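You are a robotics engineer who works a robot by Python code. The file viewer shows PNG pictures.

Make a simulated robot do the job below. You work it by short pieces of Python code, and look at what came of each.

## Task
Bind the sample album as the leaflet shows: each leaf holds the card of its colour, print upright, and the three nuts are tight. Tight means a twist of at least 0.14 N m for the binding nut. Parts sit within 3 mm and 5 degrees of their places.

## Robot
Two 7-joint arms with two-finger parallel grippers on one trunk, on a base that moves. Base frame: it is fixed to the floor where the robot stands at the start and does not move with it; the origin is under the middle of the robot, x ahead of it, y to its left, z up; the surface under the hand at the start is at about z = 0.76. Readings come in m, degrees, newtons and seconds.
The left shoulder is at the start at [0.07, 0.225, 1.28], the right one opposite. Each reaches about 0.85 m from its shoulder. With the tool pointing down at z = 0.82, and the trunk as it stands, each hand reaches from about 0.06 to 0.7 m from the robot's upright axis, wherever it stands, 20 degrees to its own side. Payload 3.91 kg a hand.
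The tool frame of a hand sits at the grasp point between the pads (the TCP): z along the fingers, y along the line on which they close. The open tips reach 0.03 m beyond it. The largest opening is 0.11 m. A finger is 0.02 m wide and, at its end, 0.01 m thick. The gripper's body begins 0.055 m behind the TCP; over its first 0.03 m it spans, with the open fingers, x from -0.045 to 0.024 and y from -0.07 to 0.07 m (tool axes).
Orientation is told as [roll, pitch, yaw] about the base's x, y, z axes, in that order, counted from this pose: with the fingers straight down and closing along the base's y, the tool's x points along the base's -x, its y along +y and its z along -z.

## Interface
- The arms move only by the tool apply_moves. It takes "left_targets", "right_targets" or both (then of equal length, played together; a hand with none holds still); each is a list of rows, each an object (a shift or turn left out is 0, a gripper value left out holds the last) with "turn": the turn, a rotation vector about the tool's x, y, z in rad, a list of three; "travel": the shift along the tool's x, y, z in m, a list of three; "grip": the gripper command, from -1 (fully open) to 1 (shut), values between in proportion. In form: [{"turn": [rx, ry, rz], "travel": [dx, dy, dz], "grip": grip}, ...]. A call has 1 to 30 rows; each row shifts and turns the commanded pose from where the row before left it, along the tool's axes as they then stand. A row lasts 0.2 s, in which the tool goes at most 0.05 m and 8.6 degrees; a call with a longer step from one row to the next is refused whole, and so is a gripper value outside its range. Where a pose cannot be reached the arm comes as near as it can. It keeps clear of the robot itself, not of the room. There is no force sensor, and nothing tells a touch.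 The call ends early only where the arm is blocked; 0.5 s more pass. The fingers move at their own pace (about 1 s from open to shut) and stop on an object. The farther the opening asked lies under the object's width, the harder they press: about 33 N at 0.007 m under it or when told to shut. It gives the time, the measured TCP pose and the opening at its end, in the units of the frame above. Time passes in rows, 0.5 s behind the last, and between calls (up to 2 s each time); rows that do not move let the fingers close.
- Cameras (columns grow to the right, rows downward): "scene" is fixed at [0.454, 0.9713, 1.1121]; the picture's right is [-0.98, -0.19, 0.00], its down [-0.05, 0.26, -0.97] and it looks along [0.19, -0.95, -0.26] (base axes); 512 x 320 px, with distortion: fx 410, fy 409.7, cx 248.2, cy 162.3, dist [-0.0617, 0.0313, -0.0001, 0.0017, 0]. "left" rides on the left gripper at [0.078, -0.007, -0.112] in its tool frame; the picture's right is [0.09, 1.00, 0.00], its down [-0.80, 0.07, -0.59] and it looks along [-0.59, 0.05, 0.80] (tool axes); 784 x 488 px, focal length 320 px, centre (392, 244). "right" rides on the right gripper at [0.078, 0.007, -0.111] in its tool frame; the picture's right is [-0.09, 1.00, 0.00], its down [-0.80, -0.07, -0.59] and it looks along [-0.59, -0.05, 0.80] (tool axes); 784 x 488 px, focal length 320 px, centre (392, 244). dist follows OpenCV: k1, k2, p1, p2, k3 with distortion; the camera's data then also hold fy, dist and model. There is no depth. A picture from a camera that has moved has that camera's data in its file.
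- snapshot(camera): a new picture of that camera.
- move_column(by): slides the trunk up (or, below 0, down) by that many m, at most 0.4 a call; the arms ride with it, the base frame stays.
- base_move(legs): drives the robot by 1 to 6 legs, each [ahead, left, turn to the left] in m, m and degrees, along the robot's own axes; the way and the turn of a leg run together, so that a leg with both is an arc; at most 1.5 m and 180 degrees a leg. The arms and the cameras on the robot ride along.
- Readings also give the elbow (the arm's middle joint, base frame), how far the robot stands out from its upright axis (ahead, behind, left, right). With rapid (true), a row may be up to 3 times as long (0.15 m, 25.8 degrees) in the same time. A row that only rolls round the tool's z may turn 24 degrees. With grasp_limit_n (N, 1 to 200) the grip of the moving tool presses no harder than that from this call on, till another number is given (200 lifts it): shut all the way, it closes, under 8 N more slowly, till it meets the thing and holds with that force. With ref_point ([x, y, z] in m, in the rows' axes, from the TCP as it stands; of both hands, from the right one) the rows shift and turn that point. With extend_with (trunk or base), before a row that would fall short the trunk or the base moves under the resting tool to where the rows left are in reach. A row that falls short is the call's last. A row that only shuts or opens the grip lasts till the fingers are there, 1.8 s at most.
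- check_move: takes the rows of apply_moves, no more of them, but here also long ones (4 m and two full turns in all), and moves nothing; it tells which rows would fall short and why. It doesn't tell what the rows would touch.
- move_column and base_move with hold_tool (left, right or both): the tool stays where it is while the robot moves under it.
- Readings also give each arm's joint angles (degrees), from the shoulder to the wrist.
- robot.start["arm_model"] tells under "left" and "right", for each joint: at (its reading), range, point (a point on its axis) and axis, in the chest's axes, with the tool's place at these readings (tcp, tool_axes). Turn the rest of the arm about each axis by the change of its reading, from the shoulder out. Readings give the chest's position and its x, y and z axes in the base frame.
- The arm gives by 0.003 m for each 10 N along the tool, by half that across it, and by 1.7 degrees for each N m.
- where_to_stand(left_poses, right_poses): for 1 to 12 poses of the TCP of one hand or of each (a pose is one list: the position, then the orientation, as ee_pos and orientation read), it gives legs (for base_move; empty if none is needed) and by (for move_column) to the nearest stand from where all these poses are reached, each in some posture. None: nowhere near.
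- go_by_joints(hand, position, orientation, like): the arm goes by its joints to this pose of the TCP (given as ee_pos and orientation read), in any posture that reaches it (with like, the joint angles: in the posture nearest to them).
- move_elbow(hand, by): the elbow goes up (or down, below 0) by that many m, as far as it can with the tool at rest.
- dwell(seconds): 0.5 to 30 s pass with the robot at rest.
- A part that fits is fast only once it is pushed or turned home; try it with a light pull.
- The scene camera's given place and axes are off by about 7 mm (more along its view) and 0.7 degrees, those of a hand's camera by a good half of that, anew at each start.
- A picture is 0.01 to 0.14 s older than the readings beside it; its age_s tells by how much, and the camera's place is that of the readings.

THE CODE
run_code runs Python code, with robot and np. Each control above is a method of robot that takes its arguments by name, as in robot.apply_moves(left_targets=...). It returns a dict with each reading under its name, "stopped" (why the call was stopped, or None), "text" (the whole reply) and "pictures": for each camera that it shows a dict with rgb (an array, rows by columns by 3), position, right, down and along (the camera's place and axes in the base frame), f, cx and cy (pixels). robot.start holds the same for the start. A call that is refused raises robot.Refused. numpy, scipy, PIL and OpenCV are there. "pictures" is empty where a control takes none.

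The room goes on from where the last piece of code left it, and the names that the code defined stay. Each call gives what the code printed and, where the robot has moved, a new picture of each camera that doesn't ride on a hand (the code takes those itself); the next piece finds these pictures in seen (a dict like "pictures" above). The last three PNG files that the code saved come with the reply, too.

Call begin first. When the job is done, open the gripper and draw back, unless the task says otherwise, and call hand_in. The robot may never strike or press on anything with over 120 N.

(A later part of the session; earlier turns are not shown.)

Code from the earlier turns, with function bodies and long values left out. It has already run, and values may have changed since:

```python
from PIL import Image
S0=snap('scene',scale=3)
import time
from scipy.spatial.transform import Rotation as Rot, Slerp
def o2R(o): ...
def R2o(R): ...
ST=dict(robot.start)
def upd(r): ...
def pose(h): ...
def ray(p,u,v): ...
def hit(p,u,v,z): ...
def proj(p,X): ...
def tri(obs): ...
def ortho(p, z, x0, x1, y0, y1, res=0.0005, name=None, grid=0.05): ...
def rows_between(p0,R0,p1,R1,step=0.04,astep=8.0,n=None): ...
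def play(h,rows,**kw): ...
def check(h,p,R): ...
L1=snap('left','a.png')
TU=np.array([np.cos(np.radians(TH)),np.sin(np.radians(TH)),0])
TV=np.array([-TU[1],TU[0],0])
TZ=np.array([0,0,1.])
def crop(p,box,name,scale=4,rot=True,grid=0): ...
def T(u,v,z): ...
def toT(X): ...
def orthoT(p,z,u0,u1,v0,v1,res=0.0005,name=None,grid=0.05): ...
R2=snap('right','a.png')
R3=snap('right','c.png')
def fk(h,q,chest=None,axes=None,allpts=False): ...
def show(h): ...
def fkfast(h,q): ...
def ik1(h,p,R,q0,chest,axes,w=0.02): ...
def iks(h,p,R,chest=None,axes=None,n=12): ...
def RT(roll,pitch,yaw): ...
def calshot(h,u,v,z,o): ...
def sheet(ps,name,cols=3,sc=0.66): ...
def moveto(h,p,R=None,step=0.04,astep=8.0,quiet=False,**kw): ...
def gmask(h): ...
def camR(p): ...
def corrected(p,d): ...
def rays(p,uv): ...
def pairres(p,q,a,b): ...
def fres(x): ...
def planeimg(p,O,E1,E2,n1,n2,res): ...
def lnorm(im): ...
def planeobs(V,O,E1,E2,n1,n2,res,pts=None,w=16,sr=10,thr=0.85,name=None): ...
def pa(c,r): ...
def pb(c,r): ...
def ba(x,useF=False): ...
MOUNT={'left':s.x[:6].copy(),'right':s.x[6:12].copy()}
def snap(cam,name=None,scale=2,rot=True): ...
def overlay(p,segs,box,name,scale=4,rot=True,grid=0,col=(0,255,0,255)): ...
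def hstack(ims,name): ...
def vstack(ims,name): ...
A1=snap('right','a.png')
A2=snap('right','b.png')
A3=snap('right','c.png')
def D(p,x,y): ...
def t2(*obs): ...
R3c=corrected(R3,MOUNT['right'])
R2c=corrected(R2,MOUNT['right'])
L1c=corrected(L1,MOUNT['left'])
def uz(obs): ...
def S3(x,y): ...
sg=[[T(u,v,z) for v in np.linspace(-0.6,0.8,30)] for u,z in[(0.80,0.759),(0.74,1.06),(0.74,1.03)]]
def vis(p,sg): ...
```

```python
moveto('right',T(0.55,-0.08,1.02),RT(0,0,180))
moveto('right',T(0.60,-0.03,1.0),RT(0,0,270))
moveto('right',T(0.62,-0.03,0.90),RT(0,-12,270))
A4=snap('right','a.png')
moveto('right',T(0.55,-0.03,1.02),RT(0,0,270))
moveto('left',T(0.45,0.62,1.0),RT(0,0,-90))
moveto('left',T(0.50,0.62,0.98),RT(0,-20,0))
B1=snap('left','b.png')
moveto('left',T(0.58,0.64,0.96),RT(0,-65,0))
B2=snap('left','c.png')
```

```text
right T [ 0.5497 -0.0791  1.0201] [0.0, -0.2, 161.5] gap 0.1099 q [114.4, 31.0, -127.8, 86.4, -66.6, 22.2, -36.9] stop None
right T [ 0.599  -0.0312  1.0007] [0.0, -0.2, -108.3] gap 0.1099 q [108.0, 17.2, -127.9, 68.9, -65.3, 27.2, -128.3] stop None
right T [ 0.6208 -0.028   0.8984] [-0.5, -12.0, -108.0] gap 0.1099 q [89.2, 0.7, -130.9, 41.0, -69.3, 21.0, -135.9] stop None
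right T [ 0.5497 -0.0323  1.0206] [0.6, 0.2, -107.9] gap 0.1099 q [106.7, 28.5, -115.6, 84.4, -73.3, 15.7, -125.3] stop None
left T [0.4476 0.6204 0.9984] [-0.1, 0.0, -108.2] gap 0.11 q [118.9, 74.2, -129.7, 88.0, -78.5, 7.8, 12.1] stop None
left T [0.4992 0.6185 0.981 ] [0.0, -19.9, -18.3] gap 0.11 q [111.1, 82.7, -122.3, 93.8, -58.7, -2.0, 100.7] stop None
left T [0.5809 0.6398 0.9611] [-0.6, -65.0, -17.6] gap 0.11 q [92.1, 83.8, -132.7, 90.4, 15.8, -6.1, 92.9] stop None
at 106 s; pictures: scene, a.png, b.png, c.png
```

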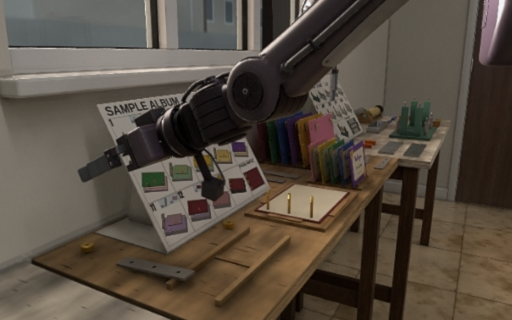

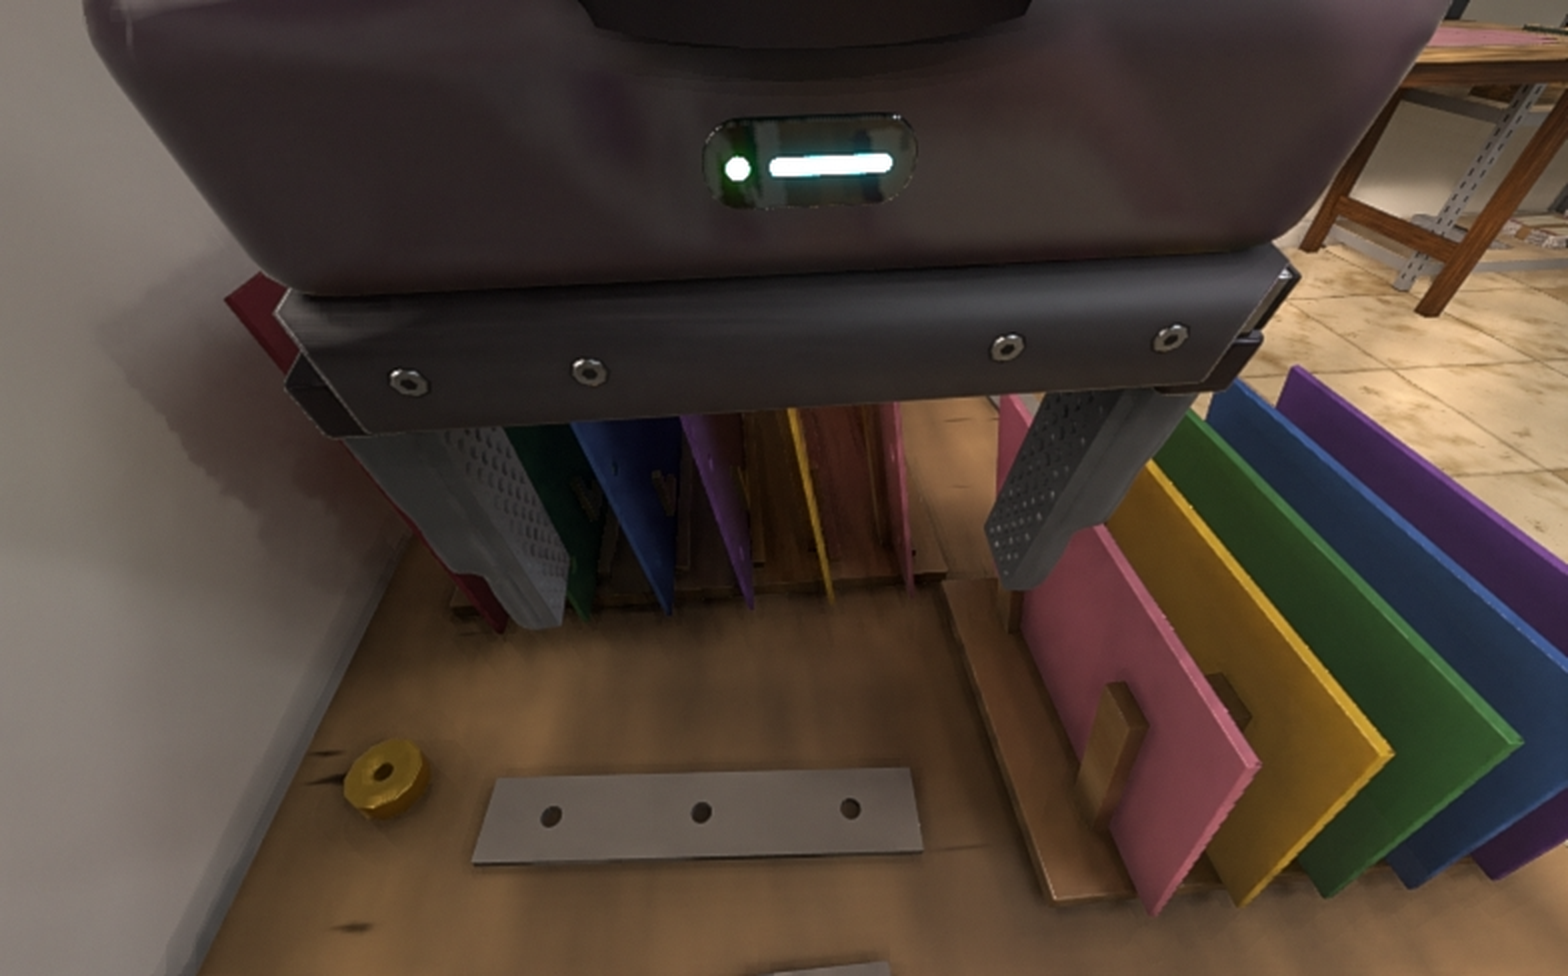

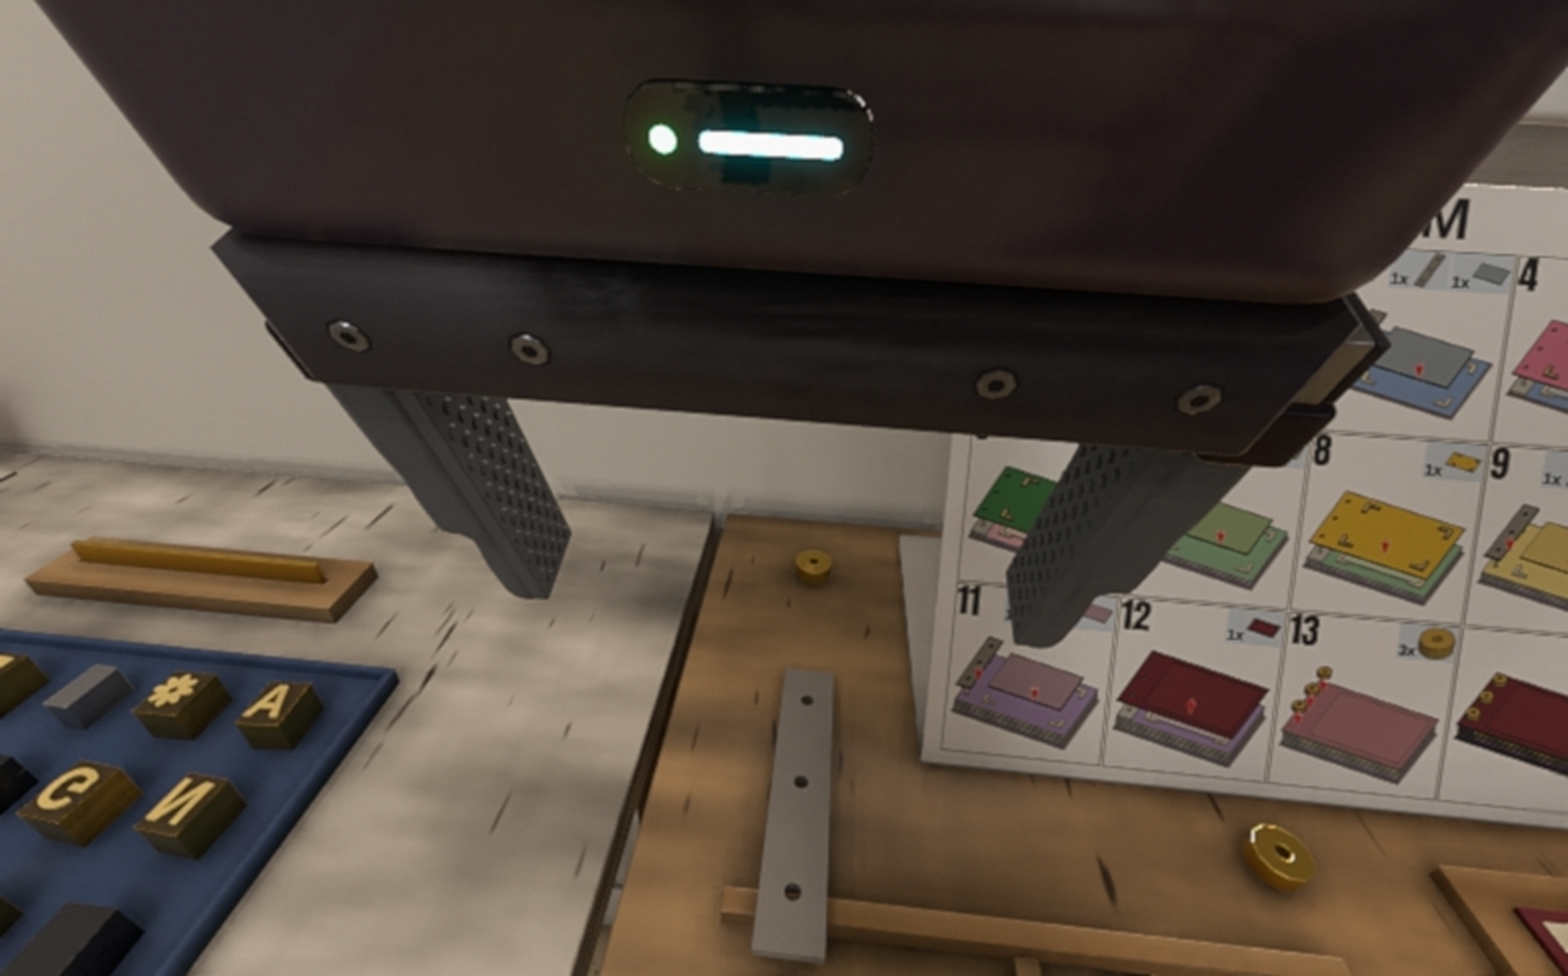

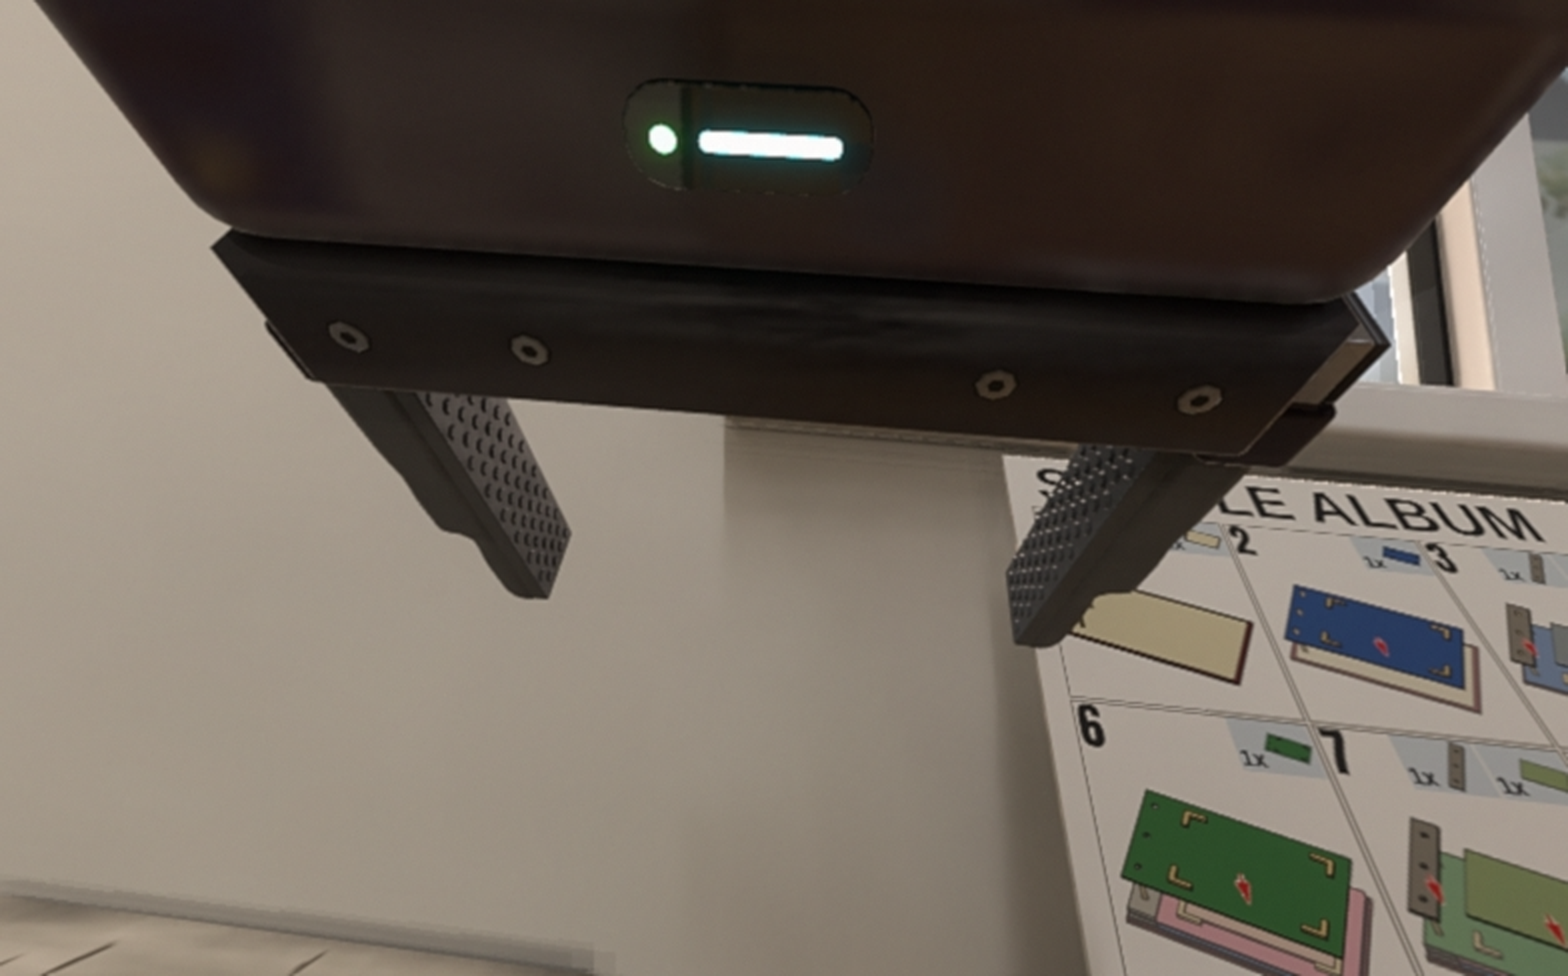

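```python
print('bottom front',uz([D(R3c,100,160),D(L1c,1480,415),D(B2,1480,440),D(A3,1450,190)]))
print('top front',uz([D(R3c,100,85),D(L1c,1480,360),D(B2,1480,390),D(A3,1500,48)]))
d=toT(ray(*D(B2,1480,468)));c_=toT(B2['position']); print('B2 cam',c_,d)
for z in(1.03,1.035,1.04,1.045,1.05): print(z,c_+d*(z-c_[2])/d[2])
d=toT(ray(*D(B2,725,428)))
for z in(1.03,1.035,1.04,1.045,1.05): print(z,c_+d*(z-c_[2])/d[2])
print('nut left',toT(hit(*D(B1,813,561),0.773)),'nut mid',toT(hit(*D(B1,1284,852),0.773)))
def bright(im,g=0.6): return Image.fromarray((255*(np.asarray(im)/255.)**g).astype(np.uint8))
bright(crop(A4,(290,160,570,300),None,5),0.5).save('a.png')
hstack([crop(B2,(0,230,160,330),None,4),crop(B2,(340,230,500,330),None,4)],'b.png')
moveto('left',T(0.48,0.62,1.0),RT(0,-20,0))
```

```text
bottom front (array([0.7503, 1.0537]), array([-0.0005, -0.0022,  0.001 ,  0.0018]))
top front (array([0.7514, 1.0801]), array([-0.0005, -0.0004,  0.0001,  0.0008]))
B2 cam [0.44729686 0.63201907 0.94236758] [ 0.68917466 -0.68892162  0.22455574]
1.03 [0.71624587 0.36316881 1.03      ]
1.035 [0.73159117 0.34782915 1.035     ]
1.04 [0.74693646 0.33248949 1.04      ]
1.045 [0.76228175 0.31714983 1.045     ]
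1.05 [0.77762704 0.30181018 1.05      ]
1.03 [0.74996336 0.68276176 1.03      ]
1.035 [0.76723245 0.68565696 1.035     ]
1.04 [0.78450154 0.68855216 1.04      ]
1.045 [0.80177064 0.69144736 1.045     ]
1.05 [0.81903973 0.69434257 1.05      ]
nut left [0.73471201 0.61349155 0.773     ] nut mid [0.56308061 0.38985971 0.773     ]
left T [0.4798 0.6212 1.0005] [0.0, -20.2, -18.7] gap 0.11 q [107.5, 88.0, -113.5, 98.0, -63.8, -3.6, 98.9] stop None
at 108 s; pictures: scene, a.png, b.png
```

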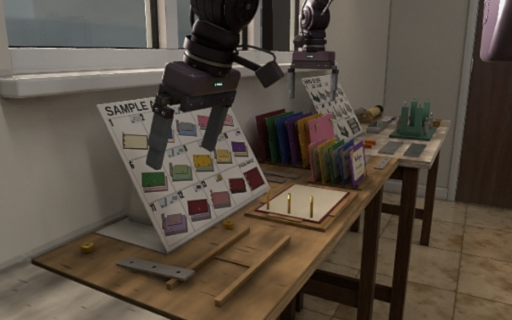

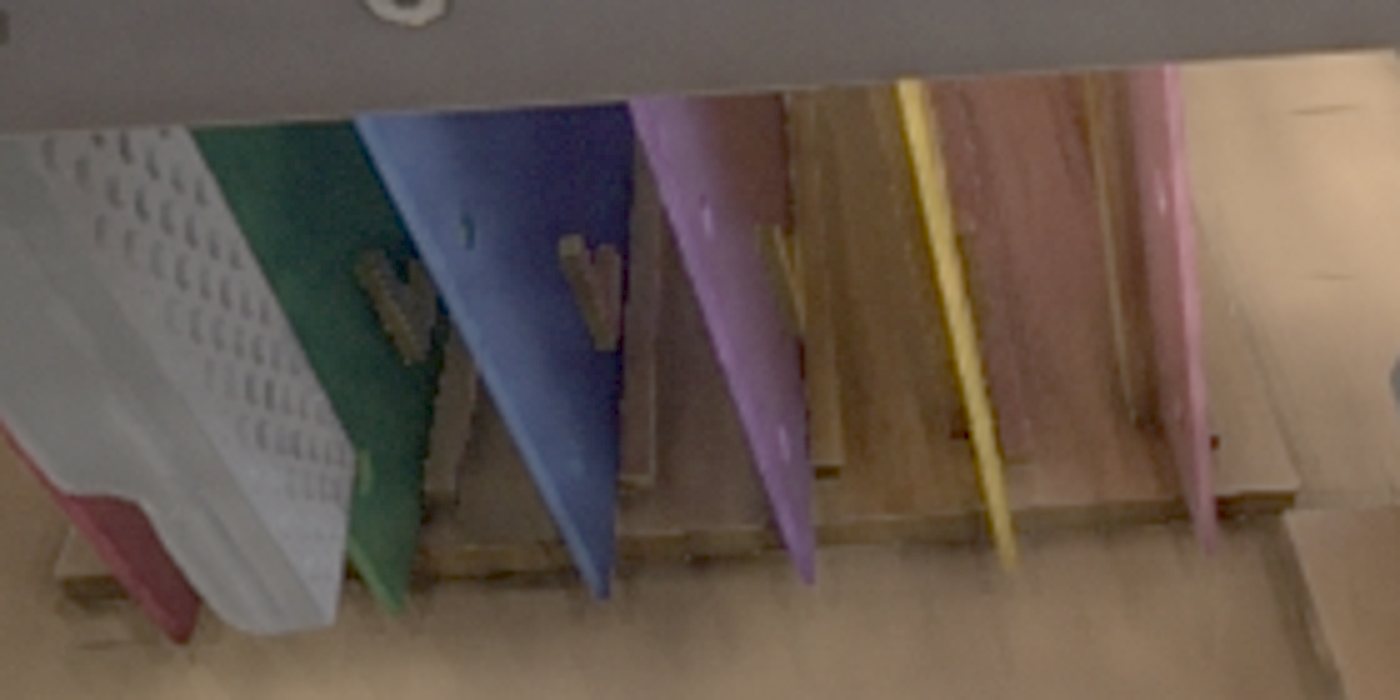

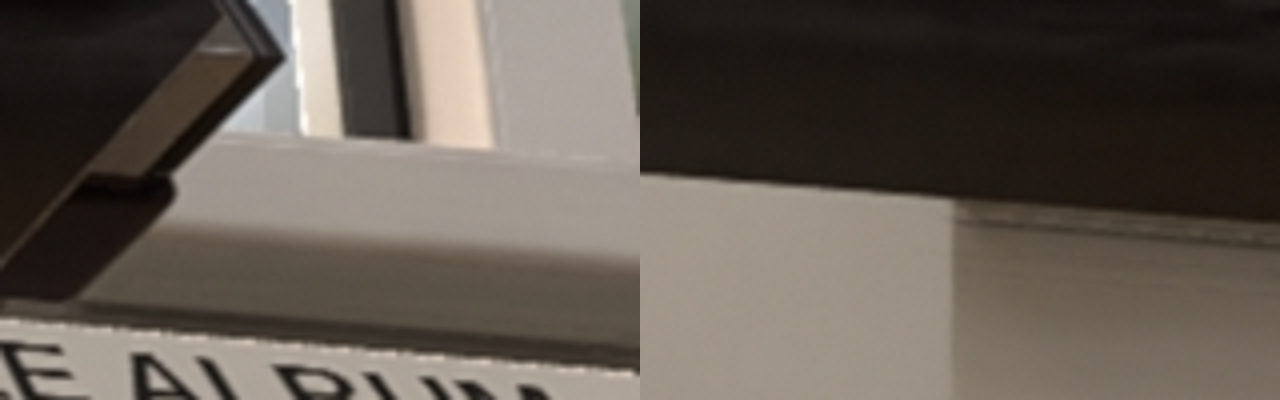

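```python
def RM(x,y,z): return np.c_[x,y,z]
CH=np.array(ST['chest position']);AX=np.array(ST['chest axes']).T; print(toT(CH))
R_place1=RM(TV,TZ,TU)      # camera on the left
R_place2=RM(-TV,-TZ,TU)    # camera on the right
for dz in(0,-0.1,-0.2):
  for du in (0,-0.1):
    for nm,R_ in(('camL',R_place1),('camR',R_place2)):
        print(dz,du,nm,[(o[0],o[1].tolist(),o[2].tolist()) for o in iks('left',T(0.385,0.20,0.80),R_,CH+T(du,0,dz),AX,n=6)[:2]])
```

```text
[0.00470338 0.13068622 1.28      ]
0 0 camL [(29.2, [-20.0, 6.0, -45.0, 78.0, 51.0, 28.0, -74.0], [-0.02, 0.37, 0.99]), (8.8, [-5.0, 14.0, -72.0, 71.0, 75.0, 10.0, -58.0], [0.05, 0.41, 0.98])]
0 0 camR [(28.4, [-21.0, 5.0, -43.0, 79.0, 49.0, 29.0, 105.0], [-0.02, 0.37, 0.99]), (9.4, [-5.0, 14.0, -71.0, 71.0, 75.0, 10.0, 122.0], [0.05, 0.41, 0.98])]
0 -0.1 camL [(24.0, [1.0, 8.0, -58.0, 64.0, 60.0, 12.0, -60.0], [-0.01, 0.38, 0.98]), (23.0, [-9.0, 0.0, -35.0, 70.0, 39.0, 25.0, -77.0], [-0.06, 0.34, 0.98])]
0 -0.1 camR [(19.0, [-13.0, -4.0, -27.0, 72.0, 30.0, 29.0, 95.0], [-0.08, 0.33, 0.98]), (11.4, [12.0, 12.0, -79.0, 59.0, 73.0, -3.0, 132.0], [0.03, 0.4, 0.99])]
-0.1 0 camL [(32.3, [-25.0, 14.0, -49.0, 103.0, 52.0, 16.0, -85.0], [-0.04, 0.42, 0.91]), (11.0, [-8.0, 23.0, -71.0, 99.0, 73.0, 4.0, -76.0], [0.04, 0.46, 0.9])]
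-0.1 0 camR [(33.6, [-26.0, 14.0, -48.0, 103.0, 50.0, 17.0, 94.0], [-0.05, 0.41, 0.91]), (17.7, [-14.0, 21.0, -63.0, 101.0, 66.0, 9.0, 102.0], [0.01, 0.45, 0.9])]
-0.1 -0.1 camL [(34.4, [-9.0, 12.0, -48.0, 93.0, 50.0, 6.0, -80.0], [-0.06, 0.41, 0.89]), (26.3, [-17.0, 3.0, -34.0, 95.0, 35.0, 13.0, -90.0], [-0.1, 0.36, 0.89])]
-0.1 -0.1 camR [(29.2, [-15.0, 6.0, -38.0, 95.0, 39.0, 11.0, 93.0], [-0.09, 0.38, 0.89]), (8.8, [15.0, 23.0, -82.0, 88.0, 75.0, -13.0, 116.0], [0.05, 0.45, 0.91])]
-0.2 0 camL [(21.9, [-22.0, 21.0, -56.0, 122.0, 58.0, 5.0, -97.0], [-0.03, 0.45, 0.81])]
-0.2 0 camR [(21.4, [-26.0, 18.0, -53.0, 123.0, 54.0, 6.0, 82.0], [-0.05, 0.43, 0.81]), (14.6, [-12.0, 25.0, -67.0, 121.0, 69.0, 0.0, 87.0], [0.02, 0.47, 0.81])]
-0.2 -0.1 camL [(31.7, [-10.0, 14.0, -47.0, 112.0, 49.0, -5.0, -93.0], [-0.07, 0.41, 0.79]), (13.3, [11.0, 26.0, -71.0, 109.0, 71.0, -17.0, -82.0], [0.03, 0.47, 0.81])]
-0.2 -0.1 camR [(31.4, [-12.0, 12.0, -45.0, 113.0, 46.0, -4.0, 86.0], [-0.08, 0.41, 0.79]), (9.5, [15.0, 27.0, -76.0, 109.0, 75.0, -19.0, 100.0], [0.05, 0.48, 0.82])]
at 108 s; pictures: none, as the robot has not moved
```

```python
def leafR(az,el,roll):
    # b direction: azimuth from +u toward -v (deg), elevation; roll 0 = face up, 90 = spine up
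    b=np.cos(np.radians(el))*(np.cos(np.radians(az))*TU-np.sin(np.radians(az))*TV)+np.sin(np.radians(el))*TZ
    a=np.cross(b,TZ);a/=np.linalg.norm(a);n=np.cross(a,b)
    return Rot.from_rotvec(b*np.radians(roll)).as_matrix()@np.c_[a,b,n]
print(np.round(toT(leafR(90,0,90).T),2))
GR=np.array([[1,0,0],[0,0,-1],[0,1,0.]])   # right tool axes in leaf frame (x=a,y=n,z=-b)
GL=np.array([[1,0,0],[0,0,1],[0,-1,0.]])   # left tool camR (x=a,y=-n,z=b)
t0=time.time()
for az,el,roll in[(90,0,90),(90,0,45),(90,0,0),(80,0,60),(100,0,60)]:
  for u,z in[(0.33,1.02),(0.42,1.02)]:
    RL=leafR(az,el,roll);C=T(u,0.13,z);ch=CH+T(0,0,-0.08)
    a=iks('right',C+0.088*RL[:,1],RL@GR,ch,AX,n=5)[:1];b=iks('left',C-0.088*RL[:,1],RL@GL,ch,AX,n=5)[:1]
    print(az,el,roll,u,z,'R',[(o[0],o[1].tolist(),o[2].tolist()) for o in a],'L',[(o[0],o[1].tolist(),o[2].tolist()) for o in b])
print(time.time()-t0)
for u,z,lean in[(0.667,0.931,0),(0.6925,0.96,15),(0.586,0.931,-10),(0.45,0.885,-11),(0.667,1.10,0)]:
    R_=Rot.from_rotvec(-TV*np.radians(lean)).as_matrix()@RT(0,0,90)
    print(u,z,lean,np.round(toT(R_[:,2]),2),[(o[0],o[1].tolist(),o[2].tolist()) for o in iks('right',T(u,-0.21 if u>.5 else -0.05,z),R_,CH+T(0,0,-0.08),AX,n=6)[:2]])
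```

```text
[[-0. -0. -1.]
 [ 0. -1. -0.]
 [-1. -0.  0.]]
90 0 90 0.33 1.02 R [(14.6, [29.0, 83.0, -62.0, 129.0, -5.0, 44.0, 54.0], [0.1, -0.39, 1.16])] L [(14.2, [28.0, 83.0, -60.0, 130.0, -5.0, 44.0, 54.0], [0.1, 0.65, 1.16])]
90 0 90 0.42 1.02 R [(30.6, [56.0, 71.0, -82.0, 113.0, -4.0, 48.0, 61.0], [0.16, -0.37, 1.14])] L [(30.3, [56.0, 72.0, -82.0, 114.0, -4.0, 48.0, 61.0], [0.17, 0.63, 1.14])]
90 0 45 0.33 1.02 R [(14.5, [44.0, 84.0, -78.0, 129.0, -2.0, 45.0, 100.0], [0.11, -0.39, 1.17])] L [(14.2, [48.0, 84.0, -82.0, 130.0, -1.0, 44.0, 100.0], [0.11, 0.65, 1.17])]
90 0 45 0.42 1.02 R [(30.7, [52.0, 71.0, -77.0, 113.0, -6.0, 48.0, 105.0], [0.16, -0.37, 1.13])] L [(30.2, [65.0, 72.0, -92.0, 114.0, 1.0, 48.0, 108.0], [0.17, 0.63, 1.15])]
90 0 0 0.33 1.02 R [(14.5, [49.0, 84.0, -83.0, 129.0, -1.0, 45.0, 145.0], [0.11, -0.39, 1.17])] L [(14.2, [50.0, 84.0, -84.0, 130.0, -1.0, 44.0, 145.0], [0.11, 0.65, 1.17])]
90 0 0 0.42 1.02 R [(24.3, [45.0, 70.0, -68.0, 113.0, -11.0, 48.0, 148.0], [0.16, -0.37, 1.12])] L [(24.7, [43.0, 70.0, -66.0, 114.0, -12.0, 48.0, 147.0], [0.16, 0.63, 1.12])]
80 0 60 0.33 1.02 R [(22.8, [53.0, 76.0, -80.0, 121.0, -12.0, 54.0, 84.0], [0.14, -0.38, 1.15])] L [(6.6, [10.0, 90.0, -52.0, 137.0, 8.0, 35.0, 83.0], [0.09, 0.66, 1.19])]
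80 0 60 0.42 1.02 R [(41.3, [51.0, 62.0, -67.0, 103.0, -26.0, 58.0, 80.0], [0.19, -0.35, 1.11])] L [(21.3, [73.0, 77.0, -107.0, 123.0, 11.0, 36.0, 94.0], [0.15, 0.64, 1.17])]
100 0 60 0.33 1.02 R [(6.9, [11.0, 90.0, -54.0, 137.0, 8.0, 35.0, 83.0], [0.08, -0.39, 1.19])] L [(22.5, [51.0, 77.0, -79.0, 122.0, -12.0, 53.0, 84.0], [0.14, 0.64, 1.15])]
100 0 60 0.42 1.02 R [(21.7, [76.0, 77.0, -111.0, 122.0, 13.0, 36.0, 95.0], [0.15, -0.38, 1.17])] L [(40.6, [54.0, 63.0, -72.0, 103.0, -22.0, 58.0, 83.0], [0.2, 0.61, 1.12])]
19.67182993888855
0.667 0.931 0 [ 0.  0. -1.] [(0.0, [97.0, 9.0, 147.0, 25.0, 65.0, 54.0, 136.0], [0.36, -0.16, 1.22])]
0.6925 0.96 15 [ 0.26  0.   -0.97] [(11.0, [97.0, -6.0, 106.0, 39.0, 73.0, 7.0, 144.0], [0.37, -0.08, 1.23]), (4.5, [88.0, 29.0, -78.0, 34.0, -79.0, -11.0, 2.0], [0.34, -0.22, 1.2])]
0.586 0.931 -10 [-0.17 -0.   -0.98] [(7.4, [103.0, -3.0, 129.0, 49.0, 77.0, 42.0, 136.0], [0.36, -0.1, 1.26]), (6.1, [105.0, 24.0, -137.0, 49.0, -78.0, 41.0, 19.0], [0.34, -0.2, 1.26])]
0.45 0.885 -11 [-0.19  0.   -0.98] [(11.9, [104.0, 34.0, -120.0, 97.0, -72.0, 19.0, 60.0], [0.32, -0.25, 1.25])]
0.667 1.1 0 [ 0.  0. -1.] []
at 108 s; pictures: none, as the robot has not moved
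```

```python
def g_of(gap): return float(np.clip(1-2*gap/0.11,-1,1))
def grip(h,gap,**kw):
    r=upd(robot.apply_moves(**{h+'_targets':[{'grip':g_of(gap) if gap>0 else 1.0}]},**kw)); print(h,'gap',ST[h+'_finger_gap']); return r
moveto('left',T(0.42,0.55,1.08),RT(0,-20,0))
moveto('right',T(0.45,-0.08,1.1),RT(0,0,180))
moveto('right',T(0.45,-0.12,1.1),RT(0,0,90))
r=upd(robot.move_column(by=-0.06)); print(ST['chest position'])
RLH=leafR(90,0,90)
moveto('right',T(0.42,-0.03,1.05),RLH@GR)
moveto('left',T(0.42,0.48,1.05),RT(0,0,-90))
moveto('left',T(0.42,0.29,1.05),RLH@GL)
grip('left',0);grip('right',0)
a=snap('left','a.png');b=snap('right','b.png'); HL,HR=a,b
```

```text
left T [0.4187 0.5498 1.0794] [0.3, -20.1, -18.3] gap 0.11 q [114.1, 95.1, -102.2, 120.1, -83.1, -4.8, 114.9] stop None
right T [ 0.4499 -0.0792  1.1013] [0.1, -0.1, 161.5] gap 0.1099 q [128.9, 44.1, -122.5, 112.3, -76.4, 23.3, -26.9] stop None
right T [ 0.4495 -0.1198  1.1001] [0.0, -0.4, 71.7] gap 0.1099 q [131.0, 49.9, -125.8, 111.8, -77.9, 22.4, 56.1] stop None
[0.0453, 0.1233, 1.2198]
right T [ 0.4189 -0.0305  1.0489] [9.9, -89.9, 61.6] gap 0.1099 q [94.3, 79.0, -125.1, 111.7, 12.0, 58.6, 69.8] stop None
left T [0.42   0.4797 1.052 ] [-0.3, 0.1, -108.2] gap 0.11 q [-19.1, 129.0, 16.2, 115.7, -65.9, 29.3, 44.6] stop None
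left T [0.4204 0.2905 1.0498] [134.5, -89.9, 117.2] gap 0.11 q [-67.0, 107.8, 27.6, 110.3, 30.4, 57.4, 78.0] stop None
left gap 0.0
right gap 0.0
at 131 s; pictures: scene, a.png, b.png
```

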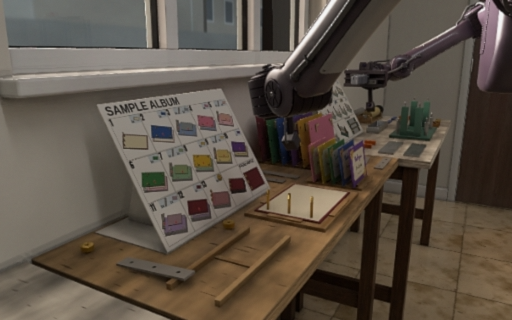

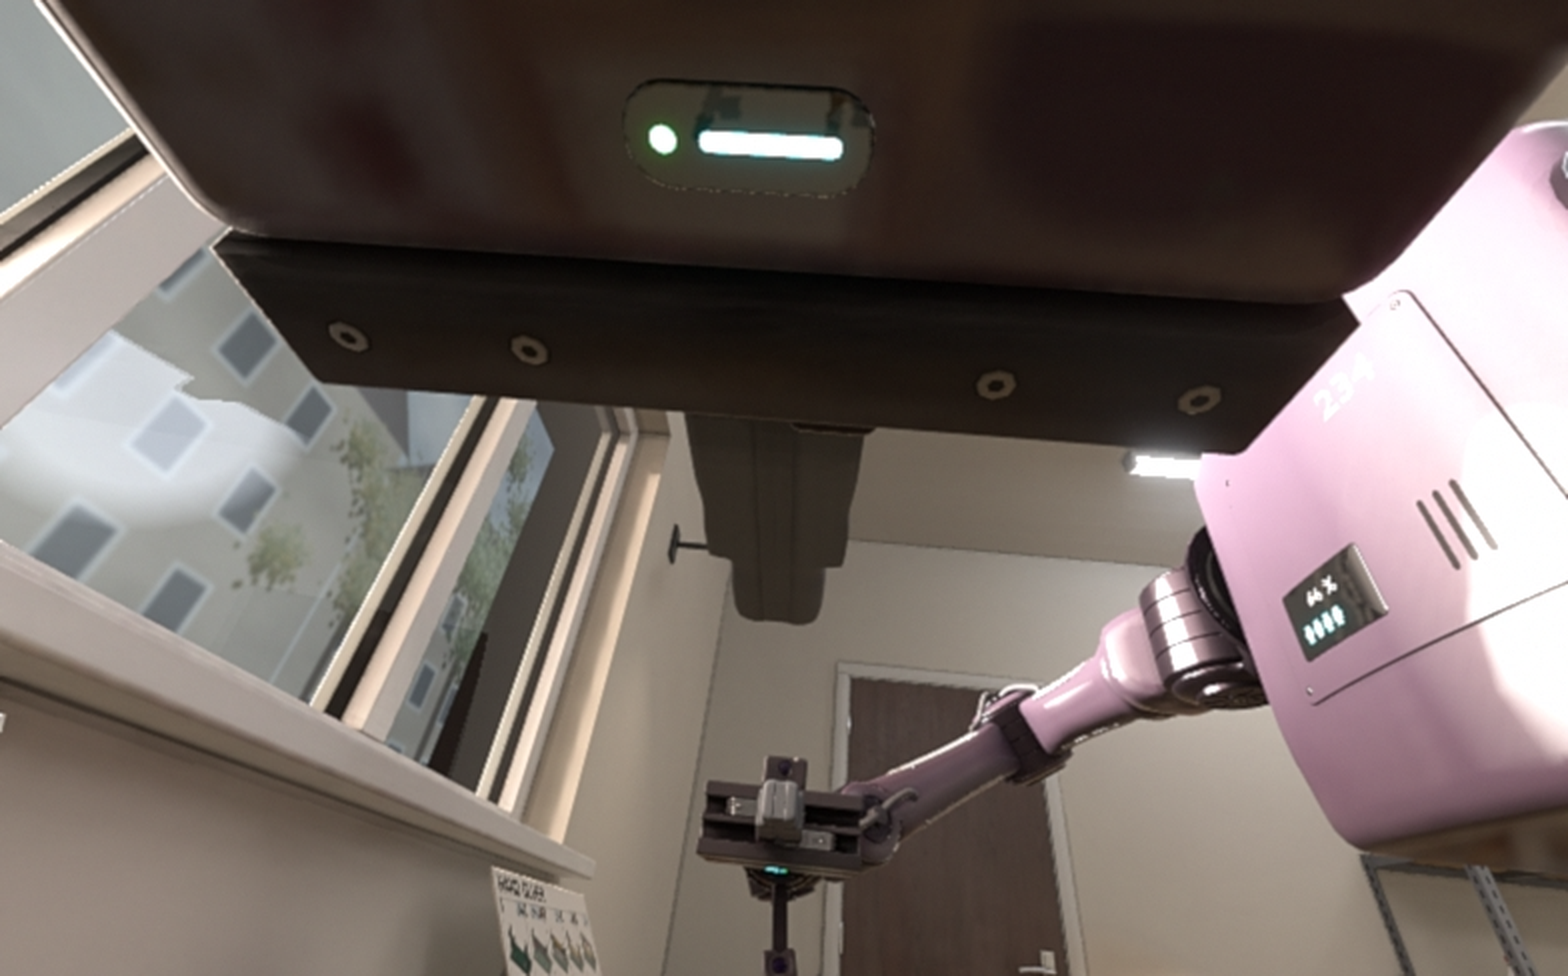

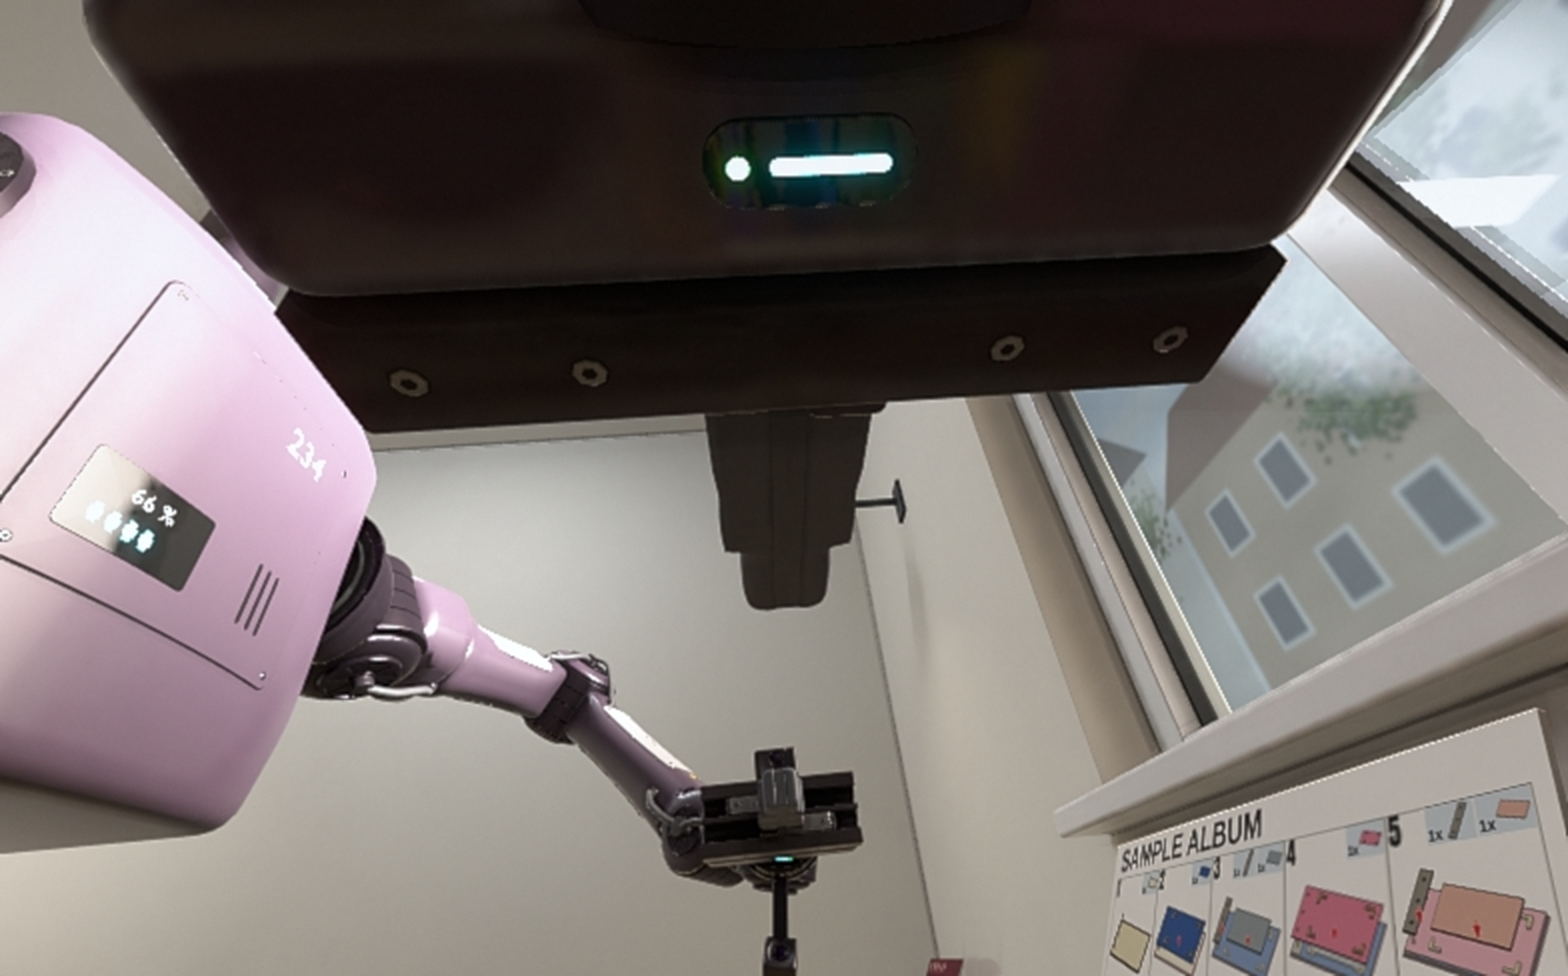

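```python
def toolsegs(P_,R_,gap=0):
    sg=[]
    for sy in(-1,1):
        y0=sy*gap/2;y1=y0+sy*0.01
        sg.append([P_+R_@np.array(a) for a in[(0.01,y0,-0.05),(0.01,y0,0.03),(0.01,y1,0.03),(0.01,y1,0.0)]])
        sg.append([P_+R_@np.array(a) for a in[(0.01,y0,0.03),(-0.01,y0,0.03),(-0.01,y1,0.03),(0.01,y1,0.03)]])
    sg.append([P_+R_@np.array(a) for a in[(0.024,-0.07,-0.055),(0.024,0.07,-0.055),(-0.024,0.07,-0.055),(-0.024,-0.07,-0.055),(0.024,-0.07,-0.055)]])
    return sg
ims=[]
for p,o in((HL,'right'),(HR,'left')):
    q=dict(p); q['rgb']=np.asarray(bright(Image.fromarray(p['rgb']),0.45))
    ims.append(hstack([overlay(q,toolsegs(*p['tcp']),(340,165,450,295),None,6),overlay(q,toolsegs(*p['both'][o]),(330,10,460,140),None,6)],None))
vstack(ims,'a.png')
for p in(HL,HR):
    P_,R_=p['tcp']; print(np.round(R_.T@(p['position']-P_),4))
```

```text
[ 0.0734 -0.0087 -0.1132]
[ 0.0807  0.0057 -0.1193]
at 131 s; pictures: a.png
```

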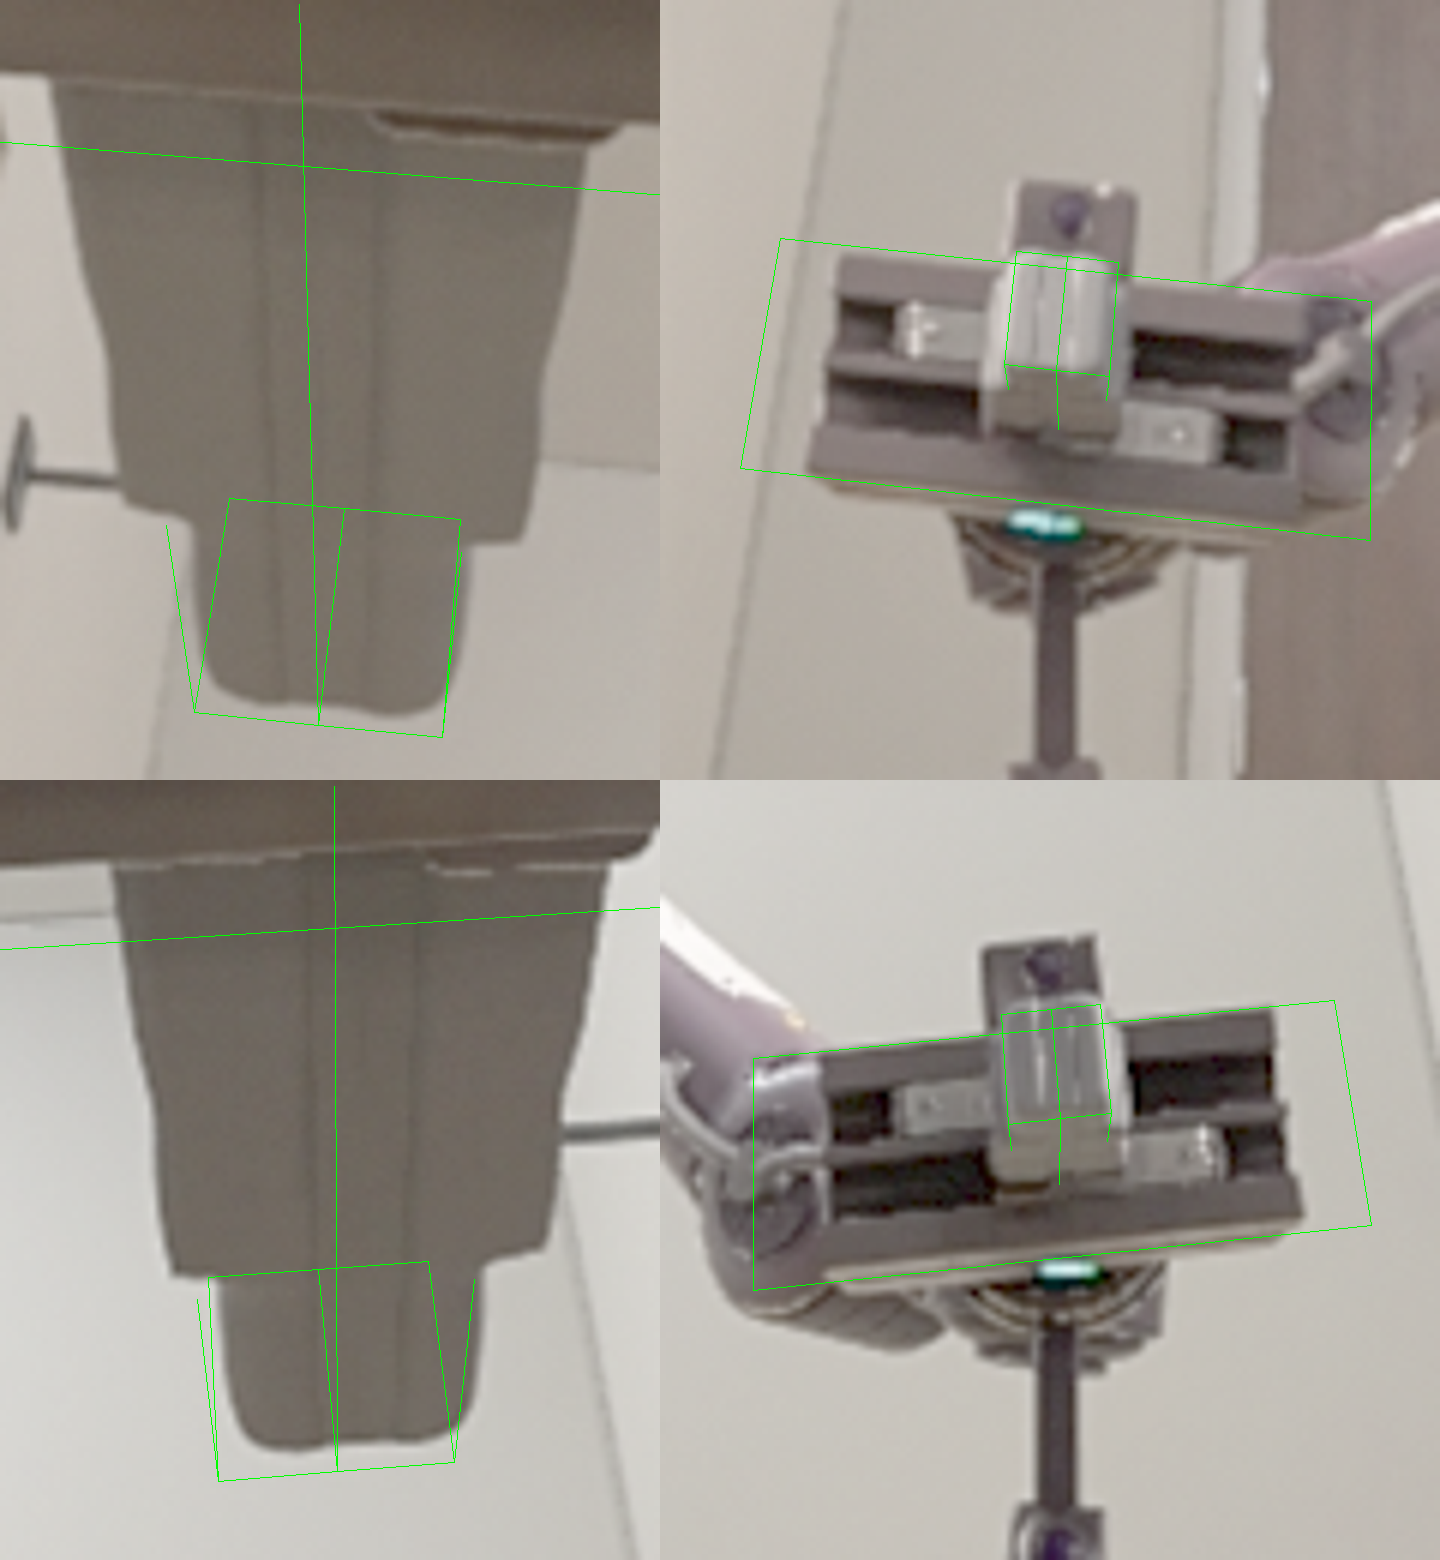

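```python
def goj(h,p,R,like=None):
    kw={} if like is None else {'like':[float(x) for x in like]}
    r=upd(robot.go_by_joints(hand=h,position=[float(x) for x in p],orientation=[float(x) for x in R2o(R)],**kw)); show(h); return r
import warnings; warnings.filterwarnings('ignore')
moveto('right',T(0.42,-0.12,1.08),RLH@GR)
moveto('left',T(0.40,0.40,1.10),RLH@GL)
CH=np.array(ST['chest position']);AX=np.array(ST['chest axes']).T
for o in iks('left',T(0.42,0.29,1.05),RLH@GL,n=8): print(o)
print(robot.check_move(left_targets=rows_between(*pose('left'),T(0.42,0.29,1.05),RLH@GL))['text'])
```

```text
right T [ 0.4199 -0.12    1.0794] [-175.8, -89.8, -112.7] gap 0.0 q [92.1, 89.1, -114.7, 106.2, 2.0, 72.9, 69.2] stop None
left T [0.3995 0.4009 1.0996] [140.2, -89.8, 111.2] gap 0.0 q [-38.8, 80.5, 30.7, 107.3, -33.1, 75.3, 49.7] stop None
(33.1, array([ 51.,  80., -75., 111.,  -5.,  59.,  62.]), array([0.13, 0.65, 1.18]))
(24.1, array([  8.,  56.,  -9., 107., -60.,  51.,  35.]), array([0.11, 0.6 , 1.06]))
every row is in reach
at 134 s; pictures: scene
```

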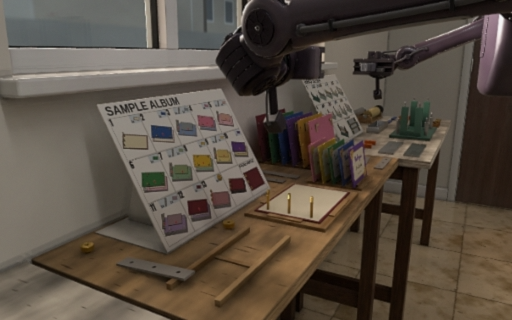

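```python
moveto('left',T(0.42,0.24,1.03),RLH@GL)
RLP=np.c_[-TV,TU,TZ]   # leaf frame in place
moveto('left',T(0.385,0.21,0.93),RLP@GL)
moveto('left',T(0.385,0.21,0.83),RLP@GL)
print(toT(ST['left_elbow']))
moveto('right',T(0.45,-0.05,1.05),RT(0,0,90))
moveto('right',T(0.48,0.05,1.02),RT(0,0,180))
grip('right',0.11)
moveto('right',T(0.48,0.10,1.0),RT(0,0,270))
check('right',T(0.48,0.24,0.96),RT(0,0,270))
```

```text
left T [0.4174 0.2417 1.0296] [-158.9, -89.9, 51.0] gap 0.0 q [-66.0, 131.3, 10.8, 109.0, 61.1, 41.5, 88.5] stop None
left T [0.4186 0.2402 1.0297] [-122.1, -88.8, 14.6] gap 0.0 q [-65.8, 139.3, 4.0, 107.3, 72.9, 36.3, 93.6] stop None
SHORT left 0.1094 118.6 ['left hand out of reach, approached as far as the arm can: row 1 (row 1: joint 1 at its end (1 is at the shoulder); short by 0.007 m and 7.0 degrees)']
Traceback (most recent call last):
  File "code29", line 4, in <module>
    moveto('left',T(0.385,0.21,0.93),RLP@GL)
    ~~~~~~^^^^^^^^^^^^^^^^^^^^^^^^^^^^^^^^^^
  File "code13", line 12, in moveto
    show(h); print('SHORT',h,round(e,4),round(a,1),[l for l in r['text'].split('\n') if 'reach' in l or 'block' in l or 'short' in l]); raise RuntimeError('short')
                                                                                                                                        ^^^^^^^^^^^^^^^^^^^^^^^^^^^
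RuntimeError: short
at 137 s; pictures: scene
```

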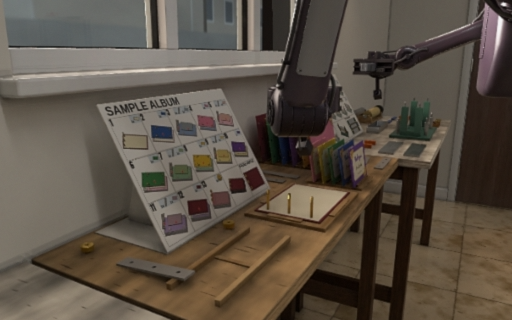

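```python
goj('left',T(0.42,0.27,1.08),RLH@GL,like=[35,62,-50,109,-25,52,50])
print(toT(ST['left_elbow']))
moveto('left',T(0.42,0.22,1.03),RLH@GL)
RLP=np.c_[-TV,TU,TZ]   # leaf frame in place
moveto('left',T(0.385,0.21,0.93),RLP@GL)
moveto('left',T(0.385,0.21,0.83),RLP@GL)
print(toT(ST['left_elbow']))
```

```text
left T [0.4206 0.2702 1.0801] [-130.8, -89.8, 22.3] gap 0.0 q [24.8, 76.9, -39.2, 115.4, -17.6, 55.0, 60.2] stop None
[0.11953186 0.64337025 1.1541    ]
left T [0.4197 0.2217 1.0301] [85.3, -89.7, 166.5] gap 0.0 q [26.9, 67.2, -46.2, 113.3, -23.1, 47.1, 50.6] stop None
left T [0.3841 0.2083 0.9303] [-89.7, -0.3, 71.7] gap 0.0 q [-33.2, 14.8, -44.7, 123.2, 44.4, 9.7, 80.6] stop None
left T [0.3857 0.209  0.8294] [-90.0, 0.1, 71.6] gap 0.0 q [-29.8, 11.3, -41.1, 103.0, 43.4, 20.1, 93.0] stop None
[-0.06666385  0.40157765  0.9563    ]
at 147 s; pictures: scene
```

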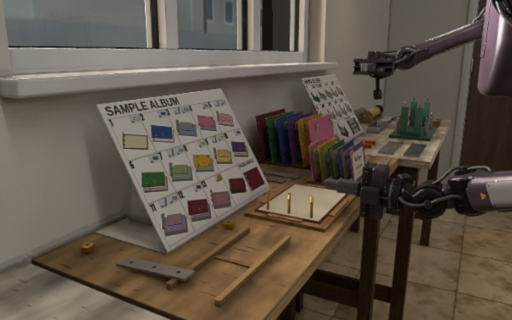

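```python
moveto('right',T(0.45,-0.05,1.05),RT(0,0,90))
moveto('right',T(0.48,0.05,1.02),RT(0,0,180))
grip('right',0.11)
moveto('right',T(0.48,0.10,1.0),RT(0,0,270))
moveto('right',T(0.48,0.22,0.94),RT(0,0,270))
C1=snap('right','a.png'); C2=snap('left','b.png')
check('right',T(0.48,0.26,0.92),RT(0,0,270))
```

```text
right T [ 0.4492 -0.0486  1.0511] [-0.2, 0.4, 72.0] gap 0.0 q [128.3, 39.5, -119.3, 111.6, -76.5, 25.0, 67.1] stop None
right T [0.478  0.0501 1.0191] [-0.2, 0.0, 162.0] gap 0.0 q [128.0, 17.6, -126.7, 101.3, -59.7, 30.8, -10.2] stop None
right gap 0.11
right T [0.4806 0.0992 1.0002] [0.1, 0.0, -108.4] gap 0.11 q [127.2, 7.3, -129.7, 97.2, -51.8, 32.4, -92.1] stop None
right T [0.4805 0.2195 0.9408] [0.1, -0.1, -108.5] gap 0.11 q [113.9, -12.4, -125.7, 76.6, -54.4, 31.4, -88.2] stop None
every row is in reach
at 159 s; pictures: scene, a.png, b.png
```

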